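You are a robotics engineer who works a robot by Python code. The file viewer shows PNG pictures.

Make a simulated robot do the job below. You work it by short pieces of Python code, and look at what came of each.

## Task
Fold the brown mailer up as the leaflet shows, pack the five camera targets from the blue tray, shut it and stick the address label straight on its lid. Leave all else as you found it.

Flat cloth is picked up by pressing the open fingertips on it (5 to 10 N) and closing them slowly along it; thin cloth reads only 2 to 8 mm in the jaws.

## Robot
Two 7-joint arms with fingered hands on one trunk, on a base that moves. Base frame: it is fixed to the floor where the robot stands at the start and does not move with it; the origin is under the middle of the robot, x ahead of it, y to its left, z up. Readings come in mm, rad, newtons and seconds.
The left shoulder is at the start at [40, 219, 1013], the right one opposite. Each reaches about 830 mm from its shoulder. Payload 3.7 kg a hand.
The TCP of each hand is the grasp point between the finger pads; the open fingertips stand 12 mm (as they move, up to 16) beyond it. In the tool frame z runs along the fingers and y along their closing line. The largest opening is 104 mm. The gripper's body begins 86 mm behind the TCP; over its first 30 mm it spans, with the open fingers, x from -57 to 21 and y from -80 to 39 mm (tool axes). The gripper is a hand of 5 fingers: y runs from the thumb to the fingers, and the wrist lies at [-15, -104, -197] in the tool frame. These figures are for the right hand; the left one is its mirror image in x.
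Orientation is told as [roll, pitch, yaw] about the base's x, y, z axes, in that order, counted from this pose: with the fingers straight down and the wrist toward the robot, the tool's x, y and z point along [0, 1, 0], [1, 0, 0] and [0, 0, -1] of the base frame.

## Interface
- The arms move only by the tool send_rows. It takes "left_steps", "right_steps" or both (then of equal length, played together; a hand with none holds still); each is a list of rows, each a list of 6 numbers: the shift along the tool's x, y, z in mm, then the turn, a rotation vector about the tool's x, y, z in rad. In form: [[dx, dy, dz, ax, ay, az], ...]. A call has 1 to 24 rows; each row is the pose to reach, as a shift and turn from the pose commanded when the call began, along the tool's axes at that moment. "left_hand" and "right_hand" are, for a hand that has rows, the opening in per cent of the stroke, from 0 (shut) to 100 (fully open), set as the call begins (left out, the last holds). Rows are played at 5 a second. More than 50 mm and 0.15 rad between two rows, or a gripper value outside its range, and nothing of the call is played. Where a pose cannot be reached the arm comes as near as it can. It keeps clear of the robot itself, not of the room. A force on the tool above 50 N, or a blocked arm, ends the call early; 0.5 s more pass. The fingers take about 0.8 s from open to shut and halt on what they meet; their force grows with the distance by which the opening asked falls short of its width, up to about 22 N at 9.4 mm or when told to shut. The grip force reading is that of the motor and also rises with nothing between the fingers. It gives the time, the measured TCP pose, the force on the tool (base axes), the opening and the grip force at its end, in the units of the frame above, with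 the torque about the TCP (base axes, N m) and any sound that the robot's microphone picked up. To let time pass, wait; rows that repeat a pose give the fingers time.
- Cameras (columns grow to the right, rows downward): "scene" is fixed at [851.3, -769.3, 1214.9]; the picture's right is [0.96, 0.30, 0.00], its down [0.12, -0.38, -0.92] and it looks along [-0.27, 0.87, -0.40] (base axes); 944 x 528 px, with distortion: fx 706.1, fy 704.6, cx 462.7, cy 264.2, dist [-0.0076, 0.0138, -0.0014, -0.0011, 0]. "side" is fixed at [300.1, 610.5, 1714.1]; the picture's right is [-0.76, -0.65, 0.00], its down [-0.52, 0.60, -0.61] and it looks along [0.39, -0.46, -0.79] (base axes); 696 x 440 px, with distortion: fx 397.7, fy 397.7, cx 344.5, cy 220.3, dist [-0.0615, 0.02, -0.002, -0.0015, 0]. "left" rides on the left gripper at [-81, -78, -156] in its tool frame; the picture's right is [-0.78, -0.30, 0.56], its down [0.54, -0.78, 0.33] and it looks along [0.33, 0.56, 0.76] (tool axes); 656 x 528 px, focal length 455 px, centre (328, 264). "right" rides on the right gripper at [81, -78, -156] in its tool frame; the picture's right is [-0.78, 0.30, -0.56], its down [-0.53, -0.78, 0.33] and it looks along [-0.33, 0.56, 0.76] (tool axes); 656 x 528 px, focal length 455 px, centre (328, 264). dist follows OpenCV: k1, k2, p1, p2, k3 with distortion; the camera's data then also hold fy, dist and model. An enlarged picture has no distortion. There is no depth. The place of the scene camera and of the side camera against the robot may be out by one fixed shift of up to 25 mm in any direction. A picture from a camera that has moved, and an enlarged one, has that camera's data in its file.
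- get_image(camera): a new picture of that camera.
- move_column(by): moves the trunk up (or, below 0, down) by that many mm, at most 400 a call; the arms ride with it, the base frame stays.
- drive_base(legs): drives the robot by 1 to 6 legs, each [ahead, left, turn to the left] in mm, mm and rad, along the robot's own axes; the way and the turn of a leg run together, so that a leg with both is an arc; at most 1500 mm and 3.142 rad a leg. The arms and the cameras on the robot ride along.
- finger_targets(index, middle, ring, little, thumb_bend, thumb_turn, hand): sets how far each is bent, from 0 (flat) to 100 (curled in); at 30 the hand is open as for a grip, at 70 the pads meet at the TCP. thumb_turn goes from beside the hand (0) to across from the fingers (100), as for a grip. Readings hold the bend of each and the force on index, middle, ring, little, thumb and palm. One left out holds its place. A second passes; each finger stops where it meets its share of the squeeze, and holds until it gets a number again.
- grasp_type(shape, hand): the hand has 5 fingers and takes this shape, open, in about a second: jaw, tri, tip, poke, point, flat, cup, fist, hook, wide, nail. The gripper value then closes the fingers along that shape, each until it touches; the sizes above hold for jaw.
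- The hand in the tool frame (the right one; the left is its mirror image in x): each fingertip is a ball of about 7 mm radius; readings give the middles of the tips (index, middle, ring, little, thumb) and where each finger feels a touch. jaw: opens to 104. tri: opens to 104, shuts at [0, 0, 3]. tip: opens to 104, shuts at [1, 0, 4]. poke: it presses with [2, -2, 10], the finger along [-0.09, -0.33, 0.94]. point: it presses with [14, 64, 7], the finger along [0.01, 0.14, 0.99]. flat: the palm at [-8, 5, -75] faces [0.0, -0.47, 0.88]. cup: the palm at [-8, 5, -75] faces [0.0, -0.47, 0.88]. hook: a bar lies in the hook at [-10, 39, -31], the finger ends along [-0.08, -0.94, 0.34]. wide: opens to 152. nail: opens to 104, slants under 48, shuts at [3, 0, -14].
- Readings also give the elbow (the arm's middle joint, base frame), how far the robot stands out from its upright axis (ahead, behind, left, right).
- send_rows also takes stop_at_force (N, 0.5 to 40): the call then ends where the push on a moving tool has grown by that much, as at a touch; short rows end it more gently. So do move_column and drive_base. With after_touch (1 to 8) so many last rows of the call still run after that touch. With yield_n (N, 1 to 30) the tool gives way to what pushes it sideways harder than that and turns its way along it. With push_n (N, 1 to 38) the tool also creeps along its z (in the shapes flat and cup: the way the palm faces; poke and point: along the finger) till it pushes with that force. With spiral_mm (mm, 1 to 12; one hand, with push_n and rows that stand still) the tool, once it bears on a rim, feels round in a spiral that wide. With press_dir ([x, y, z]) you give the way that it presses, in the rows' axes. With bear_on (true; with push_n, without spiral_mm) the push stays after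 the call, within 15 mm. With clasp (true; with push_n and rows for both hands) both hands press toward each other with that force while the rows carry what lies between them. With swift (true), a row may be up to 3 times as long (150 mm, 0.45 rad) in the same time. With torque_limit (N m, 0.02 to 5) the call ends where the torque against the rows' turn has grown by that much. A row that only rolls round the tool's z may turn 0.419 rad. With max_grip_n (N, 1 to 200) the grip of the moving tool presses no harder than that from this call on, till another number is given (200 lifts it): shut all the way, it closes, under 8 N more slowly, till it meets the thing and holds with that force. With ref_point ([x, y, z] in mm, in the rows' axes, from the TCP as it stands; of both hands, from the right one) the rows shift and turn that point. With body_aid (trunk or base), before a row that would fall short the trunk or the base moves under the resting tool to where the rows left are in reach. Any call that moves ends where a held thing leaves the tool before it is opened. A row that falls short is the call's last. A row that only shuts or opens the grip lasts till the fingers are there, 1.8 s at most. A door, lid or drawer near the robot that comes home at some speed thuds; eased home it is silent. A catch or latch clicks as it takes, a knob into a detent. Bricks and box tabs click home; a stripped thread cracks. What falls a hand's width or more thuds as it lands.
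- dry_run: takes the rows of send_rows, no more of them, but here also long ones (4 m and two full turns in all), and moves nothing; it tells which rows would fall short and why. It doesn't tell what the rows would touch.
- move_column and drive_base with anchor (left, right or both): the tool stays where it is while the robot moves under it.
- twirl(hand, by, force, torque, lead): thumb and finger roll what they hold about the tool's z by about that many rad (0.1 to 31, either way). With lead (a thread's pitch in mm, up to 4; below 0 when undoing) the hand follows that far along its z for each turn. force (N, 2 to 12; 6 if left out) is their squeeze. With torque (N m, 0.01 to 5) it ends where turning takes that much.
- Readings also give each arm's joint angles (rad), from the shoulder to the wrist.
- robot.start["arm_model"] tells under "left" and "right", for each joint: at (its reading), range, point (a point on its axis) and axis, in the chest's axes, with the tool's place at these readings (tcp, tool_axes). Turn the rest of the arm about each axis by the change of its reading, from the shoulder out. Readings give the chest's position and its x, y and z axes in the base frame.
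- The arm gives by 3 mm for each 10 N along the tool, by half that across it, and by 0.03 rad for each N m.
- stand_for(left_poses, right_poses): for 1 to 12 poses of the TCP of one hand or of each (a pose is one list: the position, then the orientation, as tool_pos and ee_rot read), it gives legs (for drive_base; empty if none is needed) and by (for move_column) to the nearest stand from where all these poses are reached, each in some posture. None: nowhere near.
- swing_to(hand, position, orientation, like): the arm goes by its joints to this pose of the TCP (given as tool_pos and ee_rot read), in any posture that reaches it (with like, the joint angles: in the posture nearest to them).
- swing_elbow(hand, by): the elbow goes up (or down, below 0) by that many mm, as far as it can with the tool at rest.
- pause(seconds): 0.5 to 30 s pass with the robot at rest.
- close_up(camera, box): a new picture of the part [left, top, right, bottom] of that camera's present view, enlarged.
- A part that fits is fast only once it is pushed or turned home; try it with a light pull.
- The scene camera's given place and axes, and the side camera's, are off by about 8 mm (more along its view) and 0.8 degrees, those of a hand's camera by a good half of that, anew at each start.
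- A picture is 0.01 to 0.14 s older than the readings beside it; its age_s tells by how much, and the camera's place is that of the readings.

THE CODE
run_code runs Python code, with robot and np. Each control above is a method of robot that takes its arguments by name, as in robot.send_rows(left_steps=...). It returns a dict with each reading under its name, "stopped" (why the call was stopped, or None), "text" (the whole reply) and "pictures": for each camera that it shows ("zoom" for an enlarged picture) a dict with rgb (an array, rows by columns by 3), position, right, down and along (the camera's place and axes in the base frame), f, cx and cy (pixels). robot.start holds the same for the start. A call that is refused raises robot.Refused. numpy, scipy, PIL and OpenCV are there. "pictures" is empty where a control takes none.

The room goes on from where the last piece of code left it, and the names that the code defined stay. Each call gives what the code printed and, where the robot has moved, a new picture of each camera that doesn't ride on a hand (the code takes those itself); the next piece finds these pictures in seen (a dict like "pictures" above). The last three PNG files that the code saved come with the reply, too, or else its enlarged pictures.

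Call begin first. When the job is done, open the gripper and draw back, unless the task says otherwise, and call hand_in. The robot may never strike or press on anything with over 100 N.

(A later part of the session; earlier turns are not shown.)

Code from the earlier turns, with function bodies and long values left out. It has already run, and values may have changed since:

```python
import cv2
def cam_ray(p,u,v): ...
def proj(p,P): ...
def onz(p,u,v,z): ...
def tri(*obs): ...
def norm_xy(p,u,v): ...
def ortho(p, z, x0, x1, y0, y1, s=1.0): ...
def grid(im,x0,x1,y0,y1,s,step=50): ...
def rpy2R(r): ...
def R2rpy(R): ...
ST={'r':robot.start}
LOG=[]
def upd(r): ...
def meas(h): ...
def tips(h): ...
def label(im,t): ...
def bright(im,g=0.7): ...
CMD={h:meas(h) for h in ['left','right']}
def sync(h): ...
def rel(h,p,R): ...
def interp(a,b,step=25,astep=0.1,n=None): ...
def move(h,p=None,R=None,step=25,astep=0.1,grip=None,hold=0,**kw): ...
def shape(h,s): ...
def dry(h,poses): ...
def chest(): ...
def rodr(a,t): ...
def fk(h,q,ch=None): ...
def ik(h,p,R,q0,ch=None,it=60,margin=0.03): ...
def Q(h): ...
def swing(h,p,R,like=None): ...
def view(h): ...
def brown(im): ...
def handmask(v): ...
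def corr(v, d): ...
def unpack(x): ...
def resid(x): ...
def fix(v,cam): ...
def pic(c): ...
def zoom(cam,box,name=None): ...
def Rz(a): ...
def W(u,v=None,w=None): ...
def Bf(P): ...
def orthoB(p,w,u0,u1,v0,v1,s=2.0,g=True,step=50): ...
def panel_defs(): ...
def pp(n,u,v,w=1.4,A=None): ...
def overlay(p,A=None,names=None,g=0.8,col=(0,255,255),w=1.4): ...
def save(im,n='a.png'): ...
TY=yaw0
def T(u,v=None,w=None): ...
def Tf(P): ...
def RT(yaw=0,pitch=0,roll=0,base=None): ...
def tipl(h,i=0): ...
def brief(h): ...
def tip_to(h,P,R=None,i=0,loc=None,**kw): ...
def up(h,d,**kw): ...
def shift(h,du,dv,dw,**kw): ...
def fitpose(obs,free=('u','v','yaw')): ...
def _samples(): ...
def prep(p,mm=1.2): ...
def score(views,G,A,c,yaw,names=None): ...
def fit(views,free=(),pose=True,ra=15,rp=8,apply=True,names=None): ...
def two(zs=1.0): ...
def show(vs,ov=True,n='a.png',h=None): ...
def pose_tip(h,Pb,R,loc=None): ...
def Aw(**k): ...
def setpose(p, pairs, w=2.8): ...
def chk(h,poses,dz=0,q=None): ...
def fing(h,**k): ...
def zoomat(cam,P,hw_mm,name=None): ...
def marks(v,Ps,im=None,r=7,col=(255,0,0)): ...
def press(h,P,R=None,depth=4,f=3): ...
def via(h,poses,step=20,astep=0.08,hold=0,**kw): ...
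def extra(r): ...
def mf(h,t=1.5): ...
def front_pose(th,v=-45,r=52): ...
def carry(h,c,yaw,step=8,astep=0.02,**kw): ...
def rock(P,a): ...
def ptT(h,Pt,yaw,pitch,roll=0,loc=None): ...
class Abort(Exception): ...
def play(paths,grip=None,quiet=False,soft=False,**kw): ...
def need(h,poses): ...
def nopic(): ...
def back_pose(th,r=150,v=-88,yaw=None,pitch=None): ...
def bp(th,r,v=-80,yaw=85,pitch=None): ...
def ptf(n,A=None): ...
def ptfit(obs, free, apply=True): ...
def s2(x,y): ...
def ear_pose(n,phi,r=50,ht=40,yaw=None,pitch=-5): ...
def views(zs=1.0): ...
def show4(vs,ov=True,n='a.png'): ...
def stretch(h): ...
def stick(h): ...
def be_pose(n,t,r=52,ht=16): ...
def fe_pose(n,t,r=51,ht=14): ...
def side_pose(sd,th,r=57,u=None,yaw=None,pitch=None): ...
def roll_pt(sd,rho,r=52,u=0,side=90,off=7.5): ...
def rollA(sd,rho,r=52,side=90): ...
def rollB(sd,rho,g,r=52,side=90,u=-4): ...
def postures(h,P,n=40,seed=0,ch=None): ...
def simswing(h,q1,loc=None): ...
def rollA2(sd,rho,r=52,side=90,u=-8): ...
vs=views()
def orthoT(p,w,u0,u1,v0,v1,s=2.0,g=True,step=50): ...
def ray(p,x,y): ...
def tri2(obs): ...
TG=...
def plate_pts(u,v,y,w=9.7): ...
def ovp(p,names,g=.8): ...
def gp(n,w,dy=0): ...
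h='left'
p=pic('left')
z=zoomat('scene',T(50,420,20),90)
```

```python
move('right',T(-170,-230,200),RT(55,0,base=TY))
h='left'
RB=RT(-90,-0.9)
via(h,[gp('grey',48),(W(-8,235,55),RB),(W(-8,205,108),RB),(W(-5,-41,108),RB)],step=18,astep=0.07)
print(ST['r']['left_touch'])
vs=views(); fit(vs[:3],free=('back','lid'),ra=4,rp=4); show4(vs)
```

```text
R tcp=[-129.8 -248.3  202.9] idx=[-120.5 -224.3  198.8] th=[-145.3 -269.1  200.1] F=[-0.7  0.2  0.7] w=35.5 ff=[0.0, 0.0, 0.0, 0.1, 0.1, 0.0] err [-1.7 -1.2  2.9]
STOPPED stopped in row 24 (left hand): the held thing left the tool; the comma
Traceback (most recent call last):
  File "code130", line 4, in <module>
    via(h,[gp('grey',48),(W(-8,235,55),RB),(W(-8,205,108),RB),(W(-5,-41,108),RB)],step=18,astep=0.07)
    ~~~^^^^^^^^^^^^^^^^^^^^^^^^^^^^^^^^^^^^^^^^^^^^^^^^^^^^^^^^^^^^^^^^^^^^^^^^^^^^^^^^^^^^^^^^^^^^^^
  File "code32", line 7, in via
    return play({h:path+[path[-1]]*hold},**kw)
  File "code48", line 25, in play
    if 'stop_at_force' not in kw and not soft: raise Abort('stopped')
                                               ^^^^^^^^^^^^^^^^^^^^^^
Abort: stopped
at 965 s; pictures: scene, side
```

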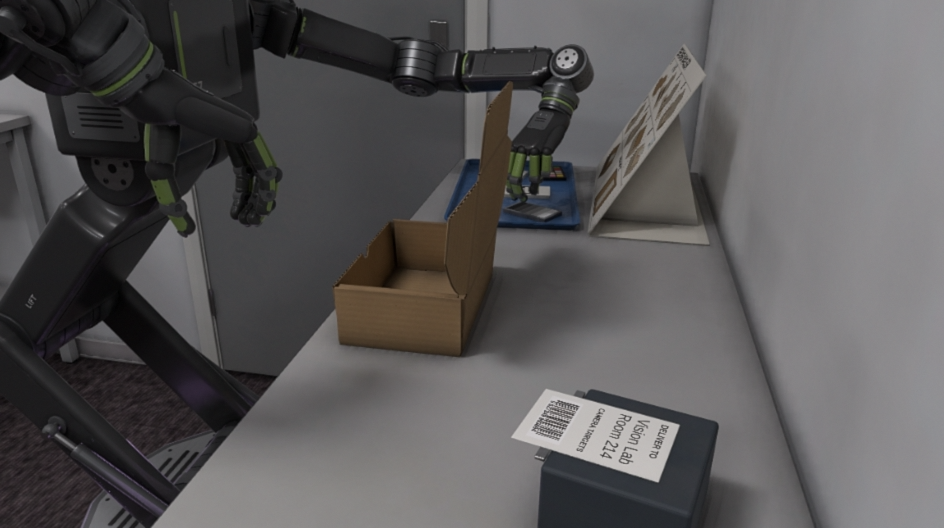

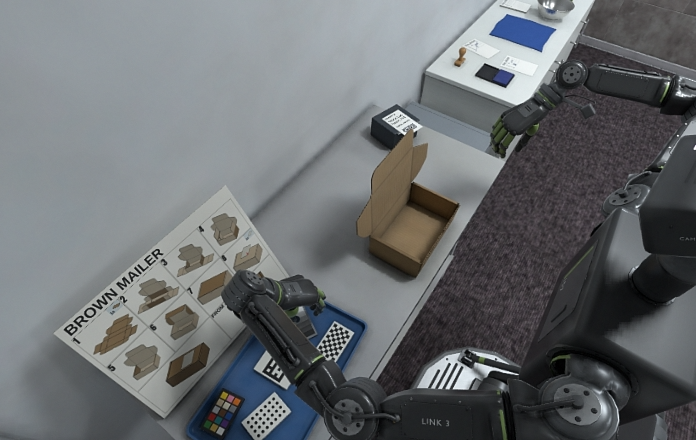

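```python
print(ST['r']['text'])
print(Tf(meas('left')[0]), np.degrees(R2rpy(meas('left')[1])))
print(LOG[-2]['text'][:800])
p=pic('left'); z=zoomat('scene',T(50,420,20),130); z2=zoomat('side',T(50,420,60),250)
save(np.hstack([ovp(p,[]),cv2.resize(ovp(z,['grey']),(944,528))])); save(bright(z2['rgb'],.8),'b.png')
```

```text
time_s: 964.6
left_tool_pos: [610.9, 359.0, 847.9]
left_ee_rot: [0.008, -0.009, -1.926]
left_wrist_force: [-0.3, 0.0, 0.0]
left_wrist_torque: [0.02, 0.0, -0.02]
left_grip_width: 29.6
left_grasp_force: 7.4
left_shape: tri
left_bend: [59.0, 60.0, 96.0, 98.0, 60.0, 100.0]
left_finger forces: [0.0, 0.1, 0.0, 0.1, 0.0, 0.1]
left_fingertips: [[-7.8, 20.8, 4.1], [8.9, 20.9, 3.3], [25.0, -6.5, -56.6], [35.5, -8.0, -63.0], [-1.5, -18.2, 2.1]]
left_joint angles: [1.171, 0.504, -0.929, 0.873, 1.676, -1.772, -1.705]
left_elbow: [364.0, 478.7, 1030.7]
right_tool_pos: [462.9, -282.6, 1001.6]
right_ee_rot: [-0.001, -0.001, 1.06]
right_wrist_force: [0.7, 0.1, 0.8]
right_wrist_torque: [0.02, -0.03, -0.02]
right_grip_width: 35.5
right_grasp_force: 0.1
right_shape: jaw
right_bend: [56.0, 56.0, 56.0, 56.0, 56.0, 100.0]
right_finger forces: [0.1, 0.1, 0.0, 0.0, 0.0, 0.0]
right_fingertips: [[6.5, 24.9, 4.1], [-11.0, 24.2, 3.3], [-26.9, 24.8, 0.0], [-42.0, 26.8, -11.9], [0.4, -25.9, 2.8]]
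right_joint angles: [0.689, 1.957, -0.707, 1.965, 2.381, -1.066, -0.991]
right_elbow: [134.6, -427.3, 1222.2]
left joints allow a turn about the tool's z of: [1.222, -4.538]
trunk travel left (down, up): [-367.0, 105.0]
robot x, y, heading: [96.0, 87.5, 0.098]
stands out: [650.0, 364.0, 431.0, 583.0]
chest position: [99.3, 87.7, 1129.2]
chest axes: [[0.9948, 0.1017, -0.0018], [-0.1017, 0.9948, 0.0012], [0.0019, -0.001, 1.0]]
stopped in row 24 (left hand): the held thing left the tool; the commanded pose is now the measured one
[ 39.067 392.572  47.9  ] [   0.458   -0.516 -110.352]
time_s: 959.3
left_tool_pos: [624.5, 386.1, 826.7]
left_ee_rot: [0.005, -0.017, -0.56]
left_wrist_force: [0.6, 0.7, -0.6]
left_wrist_torque: [-0.02, -0.01, -0.01]
left_grip_width: 49.7
left_grasp_force: 7.7
left_shape: tri
left_bend: [51.0, 52.0, 100.0, 100.0, 51.0, 100.0]
left_finger forces: [4.1, 3.5, 0.0, 0.0, 7.3, 0.0]
left_fingertips: [[-9.1, 31.7, 3.9], [8.4, 30.7, 4.0], [25.6, -4.6, -64.8], [36.9, -5.8, -69.7], [-0.8, -35.3, 3.1]]
left_touch: [[-9.3, 26.6, 4.4], [9.4, 25.7, 5.1], -, -, [-0.9, -30.1, 4.9]]
left_joint angles: [0.834, 0.843, -0.822, 1.559, 1.21, -1.047, -0.183]
left_elbow: [263.4, 550.4, 994.6]
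right_tool_pos: [462.8, -282.6, 1002.9]
right_ee_rot: [-0.001, -0.001, 1.06]
right_wrist_force: [-0.7, 0.1, 0.7]
right_wrist_torque: [0.04, -0.05, 0.0]
right_grip_width: 35.5
ri
at 965 s; pictures: a.png, b.png
```

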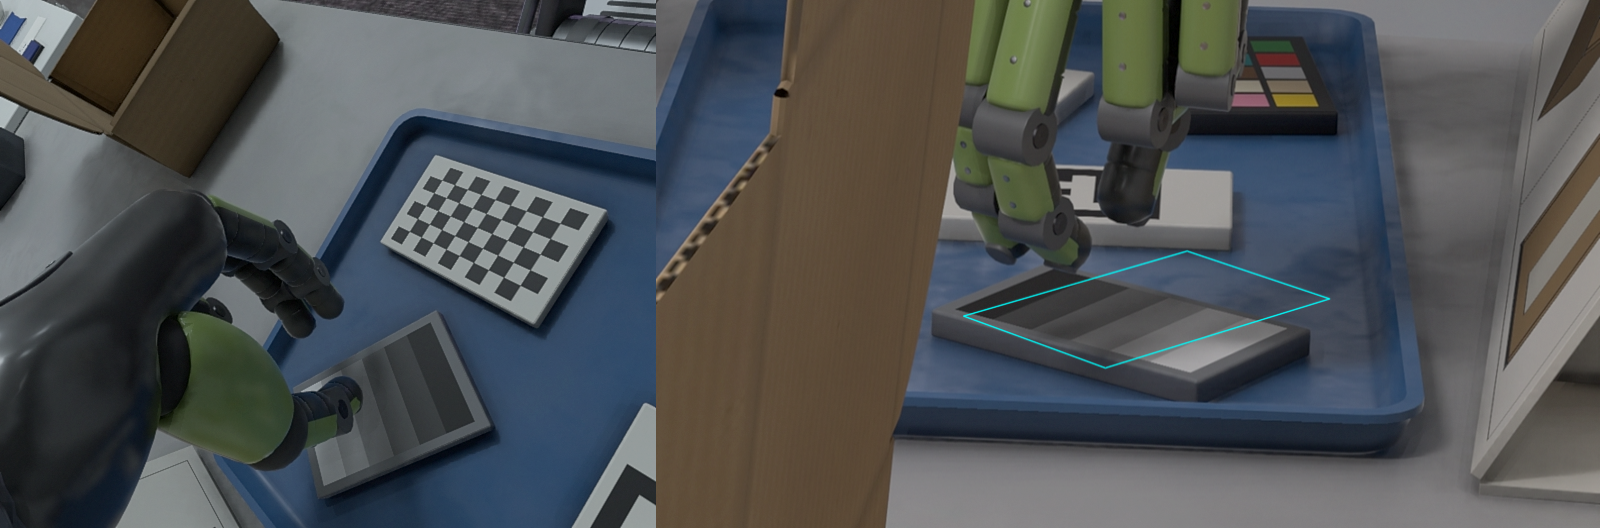

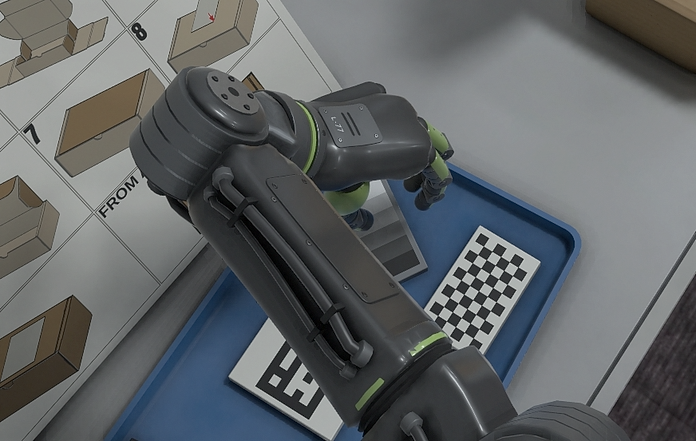

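```python
import types
used=set()
for n,f in list(globals().items()):
    if isinstance(f,types.FunctionType):
        def names(c):
            s=set(c.co_names)
            for k in c.co_consts:
                if isinstance(k,types.CodeType): s|=names(k)
            return s
        used|={x for x in names(f.__code__) if x in globals() and not callable(globals()[x]) and not isinstance(globals()[x],types.ModuleType)}
print(sorted(used)); print(RB.round(2))
```

```text
['ALLV', 'ANG', 'BB', 'BX', 'CAL', 'CMD', 'CN', 'IDX', 'L0', 'LOG', 'OBS', 'P0', 'PD', 'R0', 'RB', 'SC', 'SD', 'SM', 'ST', 'TC', 'TG', 'TY', '_AM', 'kk', 'nf', 'nv', 'pad', 'r_', 'robot', 'scene', 'side', 'x']
[[ 0.99  0.11  0.  ]
 [ 0.11 -0.99 -0.02]
 [ 0.    0.02 -1.  ]]
at 965 s; pictures: none, as the robot has not moved
```

```python
RB=np.array([[0,1,0],[1,0,0],[0,0,-1.]])
for n,f in list(globals().items()):
    if isinstance(f,types.FunctionType):
        s=names(f.__code__)&{'P0','R0','L0','x','r_','pad'}
        if s: print(n,s)
sync('left'); sync('right'); h='left'
print(np.degrees(R2rpy(CMD[h][1])))
move(h,T(20,400,110),RT(-90,0,base=TY),max_grip_n=200)
p=pic('left')
shape(h,'nail')
for g in (66,55,50,45):
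    move(h,grip=g,hold=3,quiet=True); print(g,ST['r']['left_grip_width'],ST['r']['left_fingertips'],ST['r']['left_bend'])
    if g==55: z=zoomat('scene',meas(h)[0]+[0,0,30],110); p2=pic('left')
save(np.hstack([bright(p2['rgb'],.8),cv2.resize(bright(z['rgb'],.7),(944,528))]),'b.png')
save(orthoT(p,9.7,-100,130,320,560,s=3,step=20))
```

```text
rel {'r_'}
ik {'r_'}
handmask {'L0', 'R0'}
resid {'r_', 'P0'}
fit {'r_'}
setpose {'r_'}
ptfit {'x', 'r_'}
show4 {'pad'}
[   0.458   -0.516 -110.352]
L tcp=[ 69.1 382.1 108.8] idx=[ 60.4 359.1 105.3] th=[ 69.2 406.  105.5] F=[0.4 1.  0.3] w=30.5 ff=[0.0, 0.0, 0.1, 0.0, 0.1, 0.0] err [-1.7  1.9 -1.2]
66 71.4 [[-1.2, 31.9, 4.6], [7.6, -2.3, -59.0], [25.2, -4.3, -66.0], [37.2, -5.7, -71.2], [-1.0, -32.5, 2.6]] [50.0, 100.0, 100.0, 100.0, 50.0, 100.0]
55 57.1 [[0.1, 35.5, -7.0], [7.9, -3.4, -47.6], [24.0, -6.9, -56.0], [36.6, -9.5, -62.0], [0.3, -36.5, -7.7]] [52.0, 93.0, 95.0, 96.0, 38.0, 100.0]
50 52.2 [[0.1, 33.3, -11.3], [9.3, -4.0, -47.0], [24.0, -6.9, -56.0], [36.2, -9.0, -62.1], [0.0, -34.5, -11.4]] [57.0, 93.0, 95.0, 96.0, 38.0, 100.0]
45 47.0 [[-1.4, 31.3, -14.0], [9.1, -2.6, -47.0], [25.0, -7.4, -55.6], [36.2, -9.0, -62.1], [-1.2, -31.4, -13.7]] [61.0, 93.0, 95.0, 96.0, 39.0, 100.0]
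at 974 s; pictures: scene, side, b.png, a.png
```

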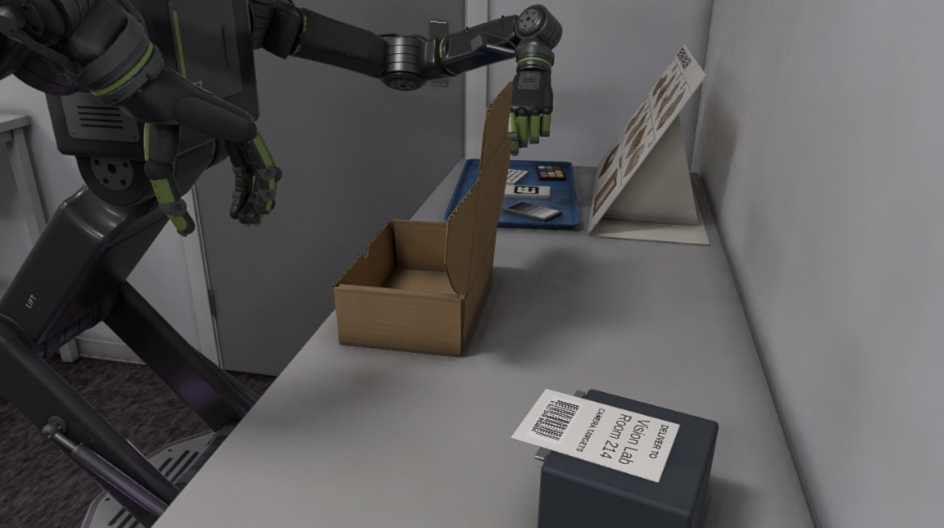

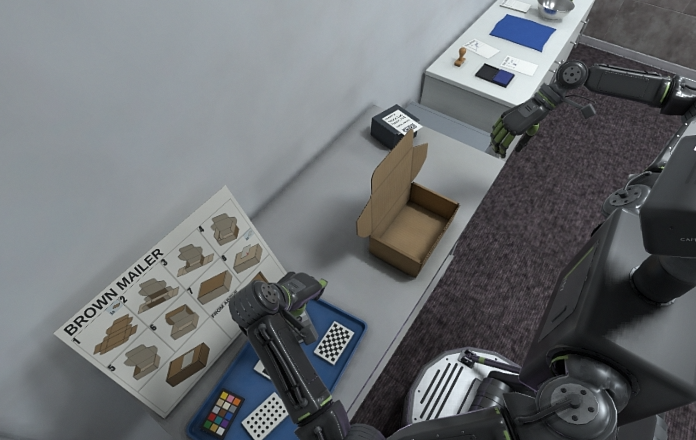

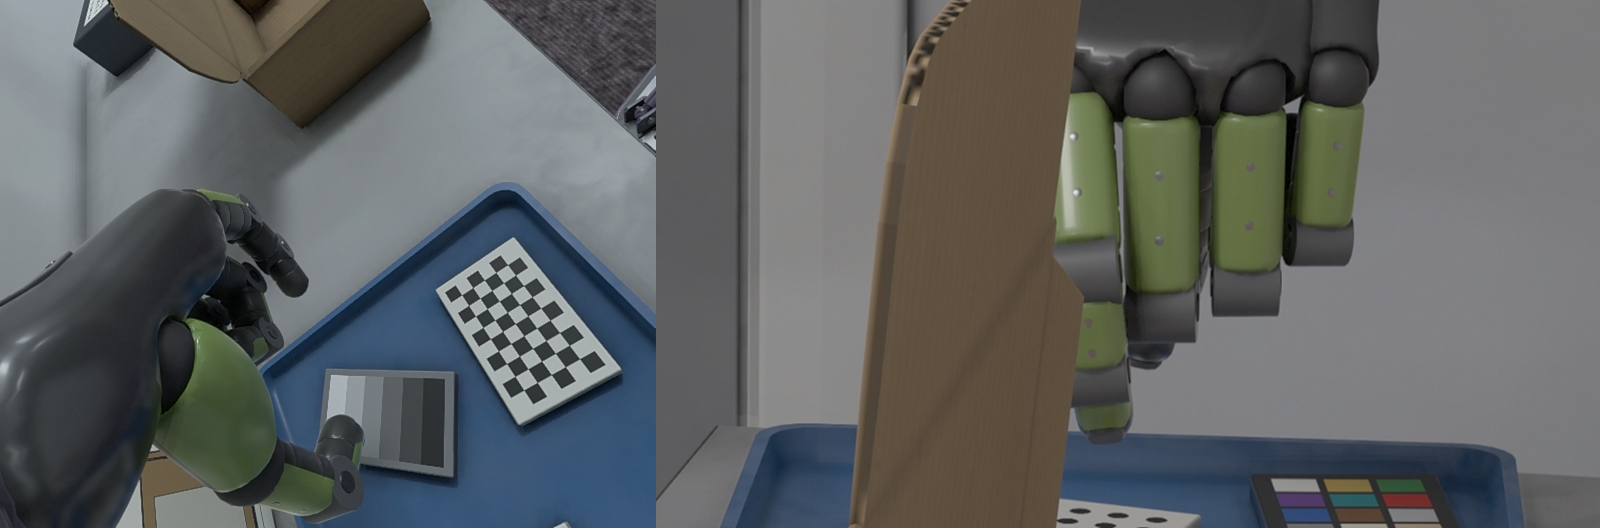

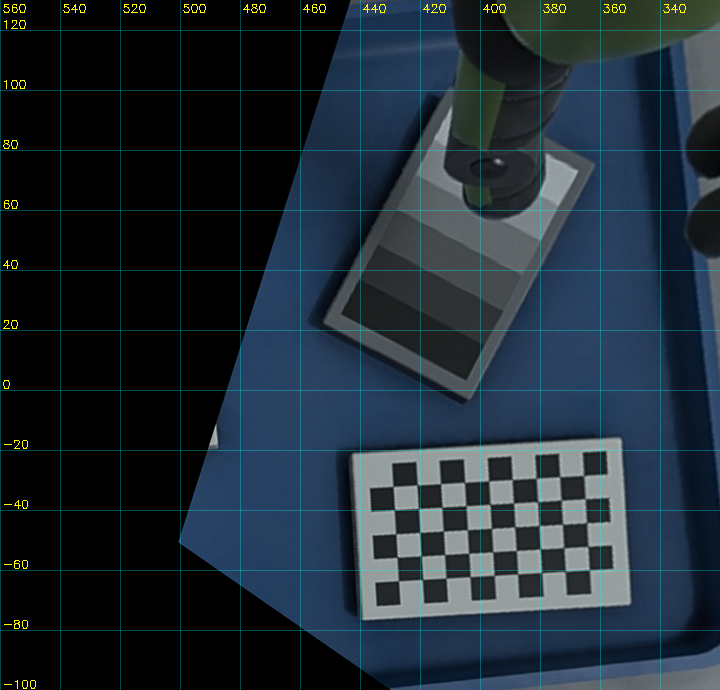

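```python
h='left'
TG['grey']=(48.6,407.3,-118)
shape(h,'tri'); move(h,grip=64,hold=3,quiet=True)
def gp(n,w,dy=0,pit=-0.5):
    u,v,y=TG[n]; return (T(u,v,w),RT(y+dy,pit,base=TY))
def pick(n,dy=0,g=64,gc=30,F=7):
    h='left'
    move(h,*gp(n,20,dy),step=6,stop_at_force=4,quiet=True,grip=g)
    if ST['r']['stopped']: raise Abort('early touch')
    move(h,*gp(n,9,dy),step=1,stop_at_force=2,quiet=True)
    print('touch',Tf(tips(h)[[0,1,4]]).round(1).tolist())
    move(h,grip=gc,hold=6,max_grip_n=F,push_n=6)
    print('held',Tf(tips(h)[[0,1,4]]).round(1).tolist(), ST['r']['left_touch'])
need(h,[gp('grey',100),gp('grey',14)])
via(h,[gp('grey',100),gp('grey',36)],hold=1)
p=pic('left')
pick('grey')
p2=pic('left')
save(np.hstack([ovp(p,TG),ovp(p2,TG)]))
```

```text
L tcp=[ 99.6 387.8  35.9] idx=[ 72.3 357.5  32.2] th=[119.5 423.5  32.3] F=[ 0.2 -0.4 -0.5] w=66.4 ff=[0.0, 0.0, 0.0, 0.0, 0.0, 0.0] err [ 0.1  0.7 -0.1]
STOPPED stopped in row 8 (left hand): the force on the tool changed by as much
touch [[20.4, 377.6, 10.4], [35.4, 368.4, 10.6], [66.6, 444.3, 10.5]]
L tcp=[ 98.  388.6  14.1] idx=[ 74.5 365.8   9.6] th=[115.5 420.   11. ] F=[-0.1  0.1  6.2] w=50.7 ff=[4.7, 2.9, 0.0, 0.0, 9.4, 0.1] err [0. 0. 0.]
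held [[24.0, 385.7, 9.6], [39.2, 376.1, 11.4], [64.2, 440.4, 11.0]] [[-9.7, 28.3, 5.8], [8.6, 26.7, 4.1], None, None, [-0.7, -32.8, 5.9]]
at 985 s; pictures: scene, side, a.png
```

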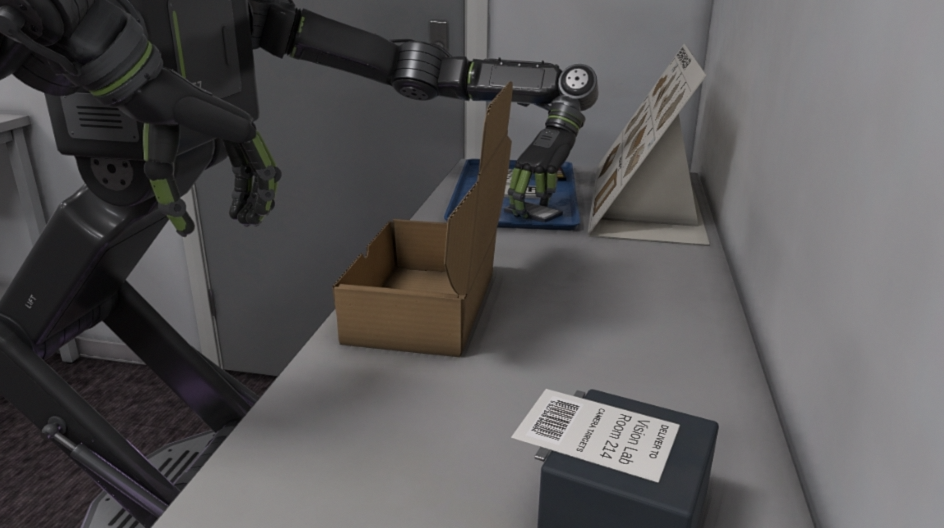

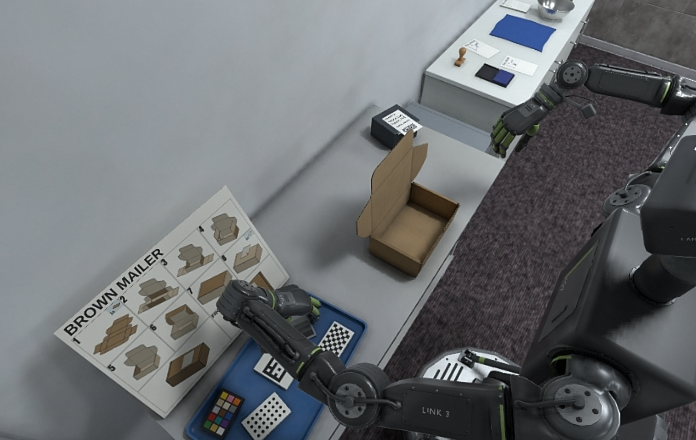

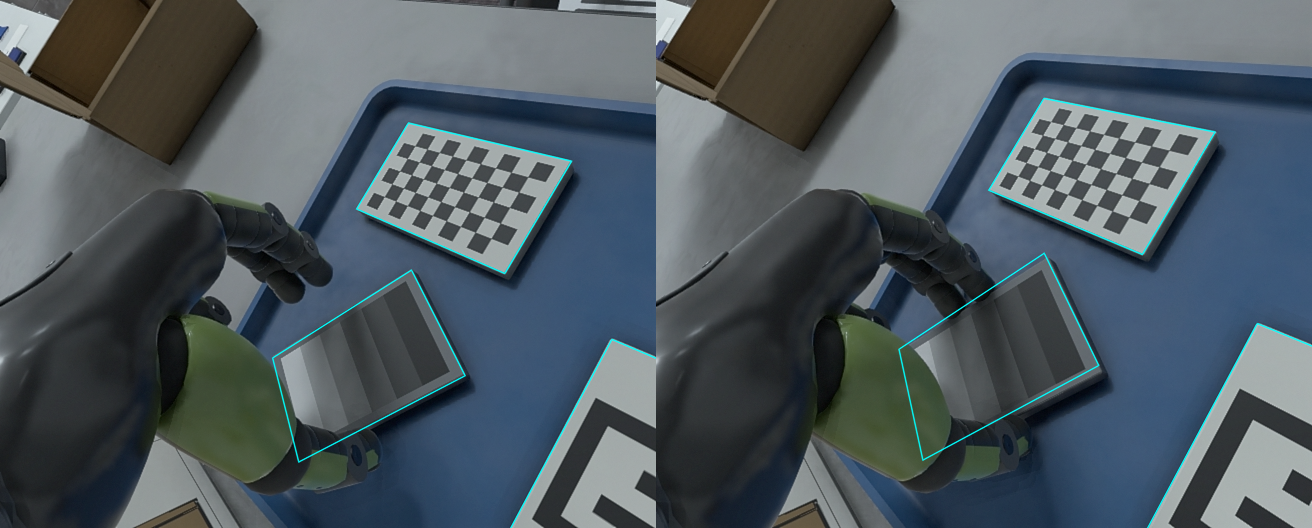

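```python
h='left'
def rimpose(w,u=30): return (T(u,323+0.083*u-2.3,w),RT(-85.3,-0.5,base=TY))
up(h,19,step=3,quiet=True)
move(h,*rimpose(33),step=9,astep=0.05,hold=1); print(ST['r']['left_touch'])
move(h,*rimpose(21),step=1,stop_at_force=1.5); print(ST['r']['left_touch'],Tf(meas(h)[0]))
p=pic('left'); z=zoomat('scene',T(30,325,20),80)
save(np.hstack([bright(p['rgb'],.8),cv2.resize(bright(z['rgb'],.7),(944,528))]))
```

```text
L tcp=[ 81.2 301.9  29.9] idx=[ 75.5 270.2  26.3] th=[ 79.2 337.7  26.3] F=[ 0.5  0.1 -0.1] w=50.8 ff=[3.9, 2.7, 0.1, 0.0, 6.3, 0.1] err [ 1.5 -1.3 -3.1]
[[-7.4, 25.1, 3.6], [8.4, 26.2, 4.7], None, None, [0.0, -30.0, 4.5]]
STOPPED stopped in row 7 (left hand): the force on the tool changed by as much
L tcp=[ 80.5 304.9  26.9] idx=[ 74.3 273.6  22.7] th=[ 78.3 340.7  23.6] F=[-1.4 -0.   0.5] w=50.0 ff=[4.1, 2.8, 0.1, 0.0, 6.5, 0.0] err [0. 0. 0.]
[[-8.7, 26.0, 5.3], [9.3, 27.0, 5.1], None, None, [-0.2, -28.8, 3.7]] [ 30.838 324.854  26.9  ]
at 991 s; pictures: scene, side, a.png
```

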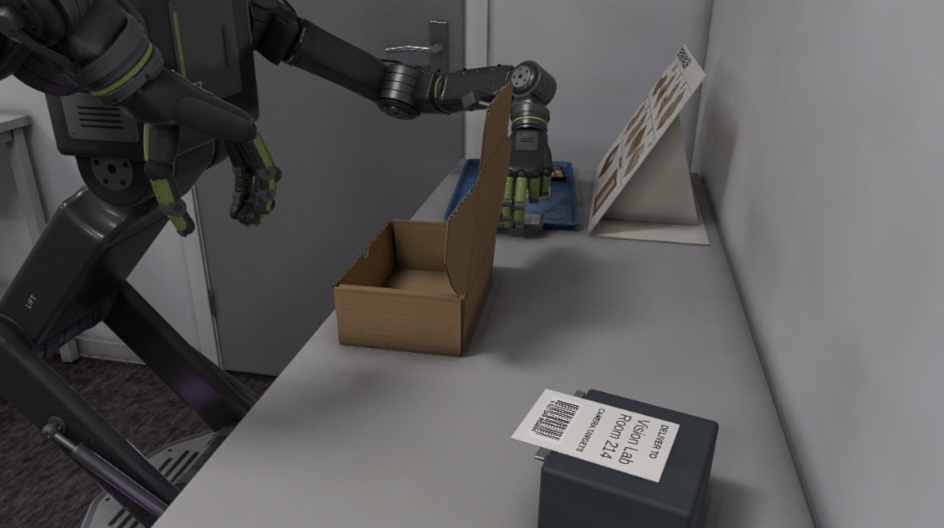

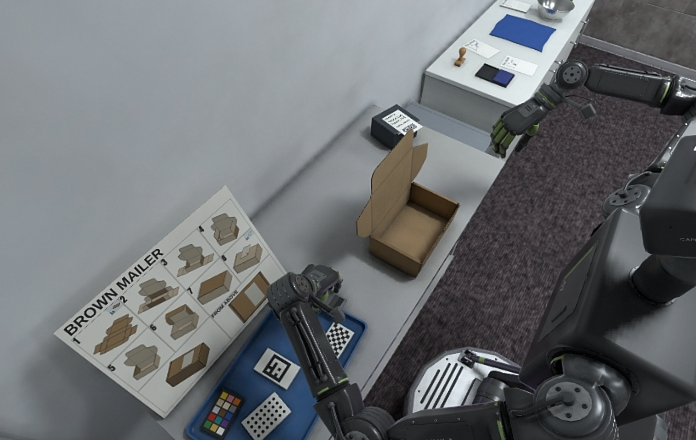

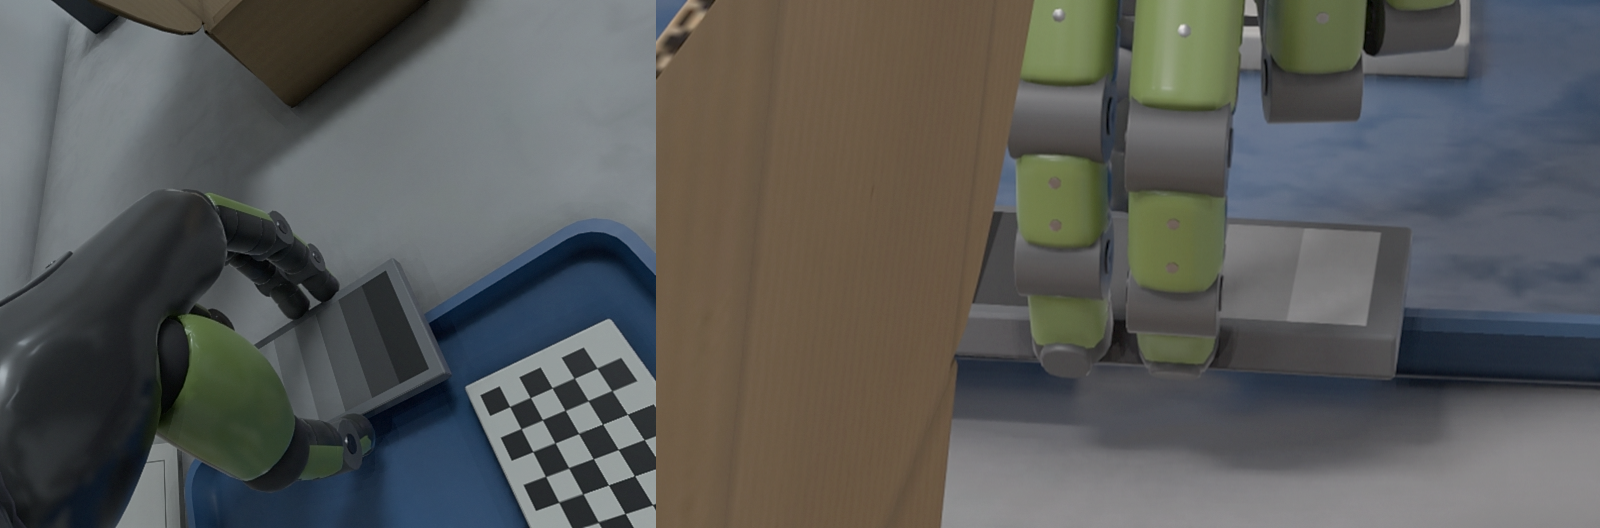

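```python
h='left'
def seat(d=4.0):
    h='left'; z0=meas(h)[0][2]
    up(h,-1,step=1,hold=3,max_grip_n=2,grip=30,quiet=True); print(brief(h))
    up(h,-d+1,step=0.7,hold=3,quiet=True); print(brief(h),ST['r']['left_touch'])
    move(h,hold=4,max_grip_n=10,grip=30,quiet=True); print(brief(h),ST['r']['left_touch'],'sank',round(z0-meas(h)[0][2],1))
seat()
p=pic('left'); z=zoomat('scene',T(30,325,20),80)
save(np.hstack([bright(p['rgb'],.8),cv2.resize(bright(z['rgb'],.7),(944,528))]))
```

```text
L tcp=[ 80.3 304.9  26.6] idx=[ 73.9 272.1  23.1] th=[ 77.7 341.   22.6] F=[-0.1  0.7  1.2] w=52.0 ff=[1.7, 1.1, 0.0, 0.0, 2.9, 0.0]
L tcp=[ 78.8 303.2  23.4] idx=[ 72.4 270.3  19.9] th=[ 76.2 339.2  19.4] F=[0.8 1.  3.3] w=52.3 ff=[1.7, 1.2, 0.0, 0.1, 3.1, 0.1] [[-9.5, 26.1, 4.2], [9.3, 25.5, 3.7], None, None, [-0.4, -29.7, 3.7]]
L tcp=[ 78.6 303.3  23.1] idx=[ 73.  271.7  19.6] th=[ 76.4 338.4  20. ] F=[-1.2  0.7  1.9] w=50.4 ff=[5.0, 4.2, 0.0, 0.0, 9.9, 0.0] [[-7.5, 26.8, 3.8], [9.7, 27.2, 3.1], None, None, [0.4, -28.9, 3.4]] sank 3.8
at 996 s; pictures: scene, side, a.png
```

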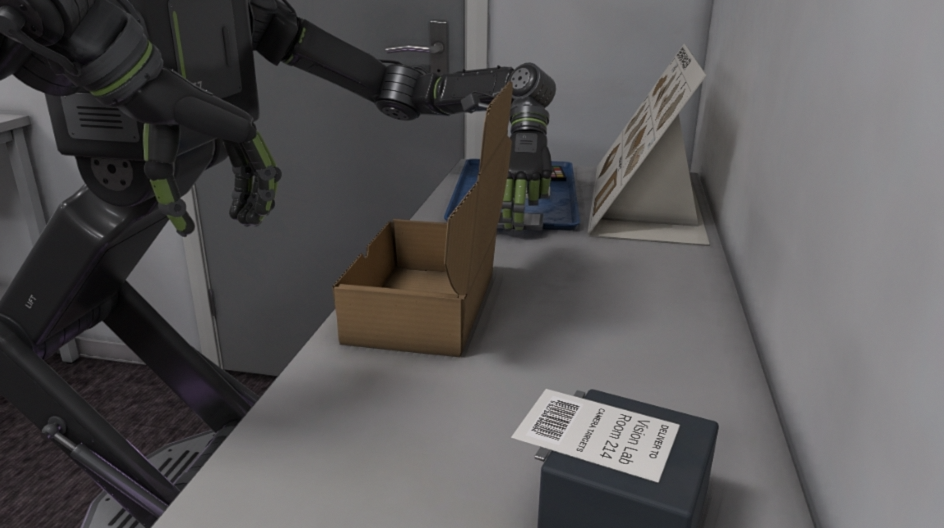

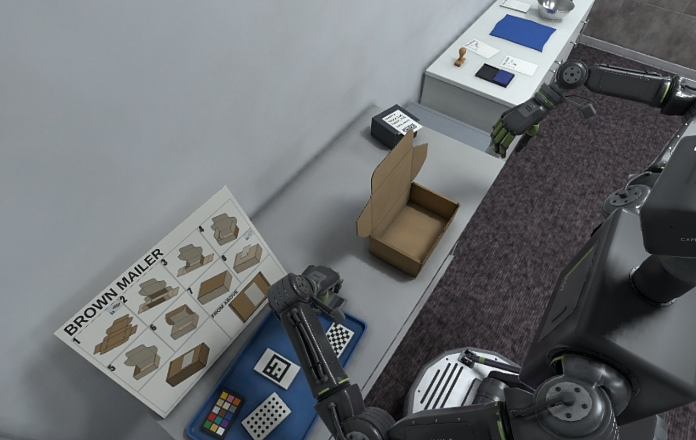

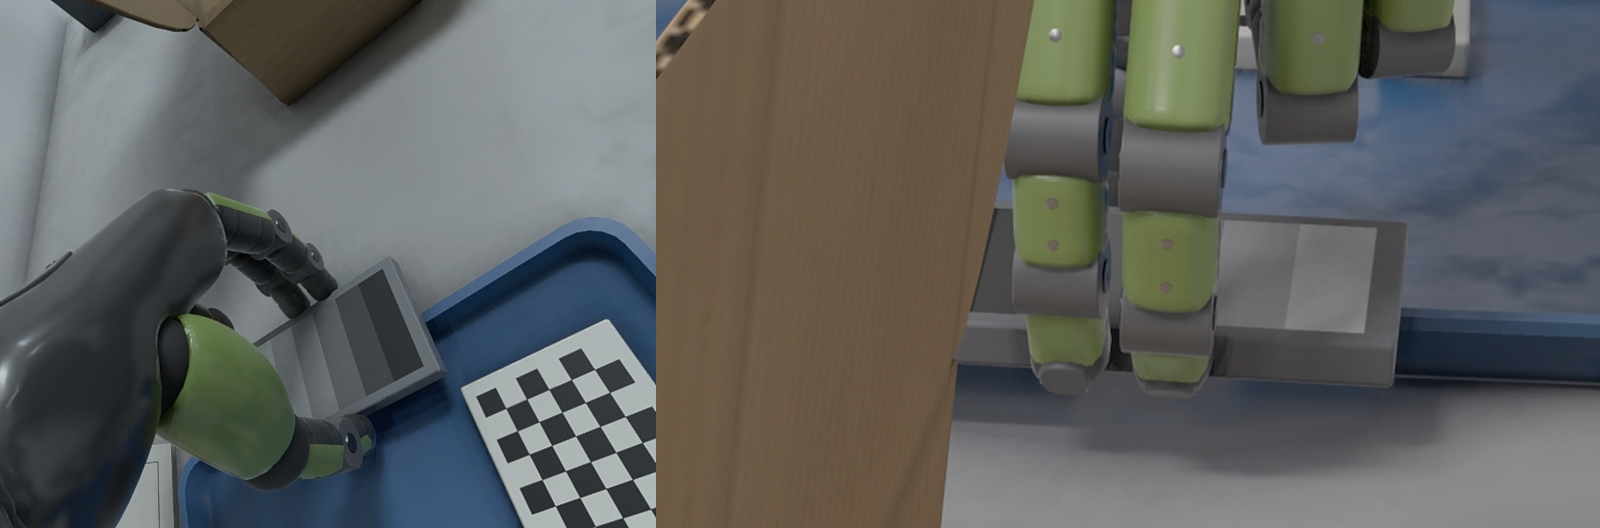

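```python
h='left'
RP=RT(-90,-0.5)
up(h,14,step=3,quiet=True)
via(h,[(W(-5,230,45),RP),(W(-5,195,103),RP),(W(-5,-41,103),RP)],step=12,astep=0.05)
print(ST['r']['left_touch'])
vs=views(); fit(vs[:2],free=('back','lid'),ra=4,rp=4); show4(vs)
```

```text
L tcp=[ -6.3 -41.5 104.8] idx=[-14.1 -72.6 101.1] th=[ -6.1  -6.4 101.8] F=[ 0.7 -0.2 -1.3] w=50.2 ff=[4.7, 4.9, 0.0, 0.1, 9.7, 0.0] err [-1.3 -0.5  1.8]
[[-7.4, 26.5, 4.1], [8.5, 26.7, 4.1], None, None, [-0.1, -29.4, 3.0]]
pose [-45.8  18.5   0. ] 0.6 {'front': 88.1, 'back': 87.8, 'lid': -4.5, 'tuck': 3.3, 'feL': 87.0, 'beL': 94.0, 'sideL': 90.0, 'stripL': 90.0, 'inL': 90.0, 'feR': 86.9, 'beR': 87.0, 'dustR': 13.2, 'sideR': 90.0, 'stripR': 90.0, 'inR': 90.0} score 376
at 1005 s; pictures: scene, side, a.png
```

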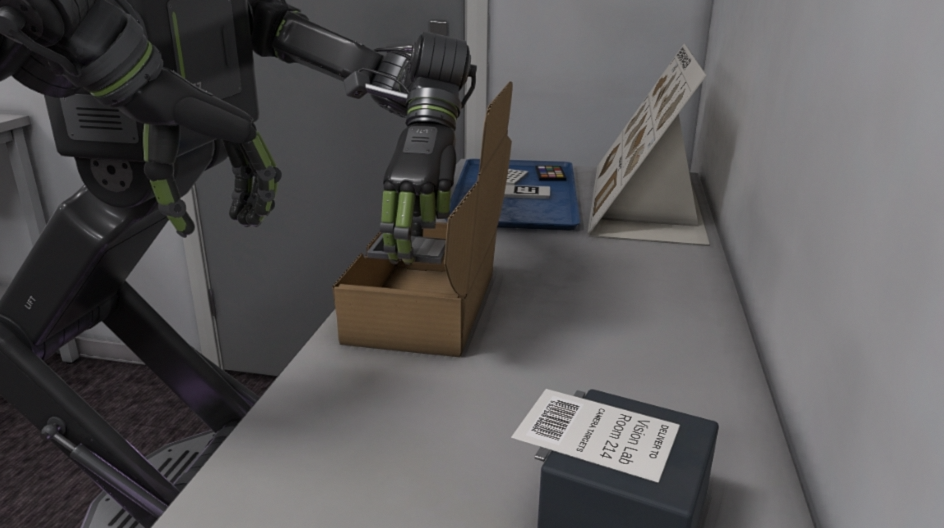

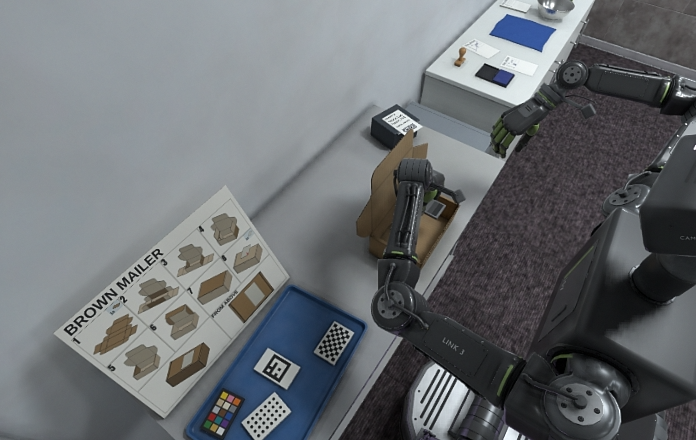

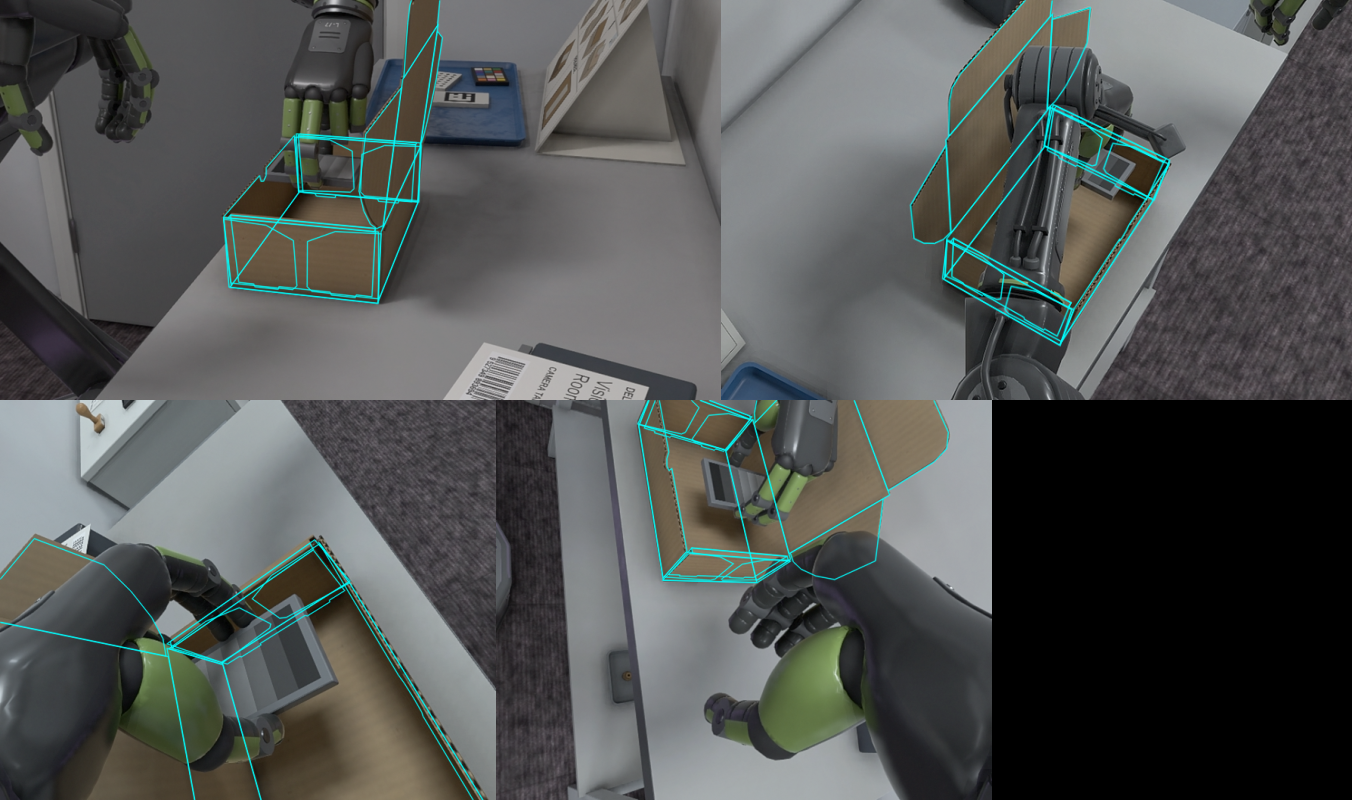

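```python
h='left'
def place(v,w0,u=-2):
    h='left'
    move(h,W(u,v,w0+8),RP,step=8,stop_at_force=3,quiet=True)
    if ST['r']['stopped']: print(brief(h)); raise Abort('early touch')
    move(h,W(u,v,w0-5),RP,step=1,stop_at_force=1.5)
    move(h,grip=61,hold=5,max_grip_n=200)
    up(h,15,step=3,quiet=True); move(h,W(u-3,v,110),RP,step=15,quiet=True)
place(-42,14.5)
move(h,W(-8,200,110),RP,step=25)
vs=views(); fit(vs[:2],free=(),ra=4,rp=3); show4(vs)
```

```text
STOPPED stopped in row 11 (left hand): the force on the tool changed by as muc
L tcp=[ -1.3 -42.9  15.5] idx=[ -8.9 -74.   11.9] th=[-1.3 -7.7 12.5] F=[-0.7  0.4  0.5] w=50.1 ff=[4.8, 4.9, 0.1, 0.0, 10.8, 0.0] err [0. 0. 0.]
L tcp=[ -1.4 -42.8  15.6] idx=[-10.5 -81.7  11.8] th=[-1.6 -2.5 12.5] F=[ 0.2 -0.5  0.5] w=63.8 ff=[0.1, 0.4, 0.0, 0.1, 0.6, 0.0] err [-0.2  0.1  0.1]
L tcp=[ -8.9 201.8 109.2] idx=[-18.  162.8 105.4] th=[ -9.1 240.7 106.4] F=[-0.3 -0.3  0.3] w=63.4 ff=[0.0, 0.0, 0.1, 0.1, 0.0, 0.1] err [-0.9  1.8 -0.8]
pose [-45.9  17.7   0. ] 0.8 {'front': 88.1, 'back': 87.8, 'lid': -4.5, 'tuck': 3.3, 'feL': 87.0, 'beL': 94.0, 'sideL': 90.0, 'stripL': 90.0, 'inL': 90.0, 'feR': 86.9, 'beR': 87.0, 'dustR': 13.2, 'sideR': 90.0, 'stripR': 90.0, 'inR': 90.0} score 475
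at 1019 s; pictures: scene, side, a.png
```

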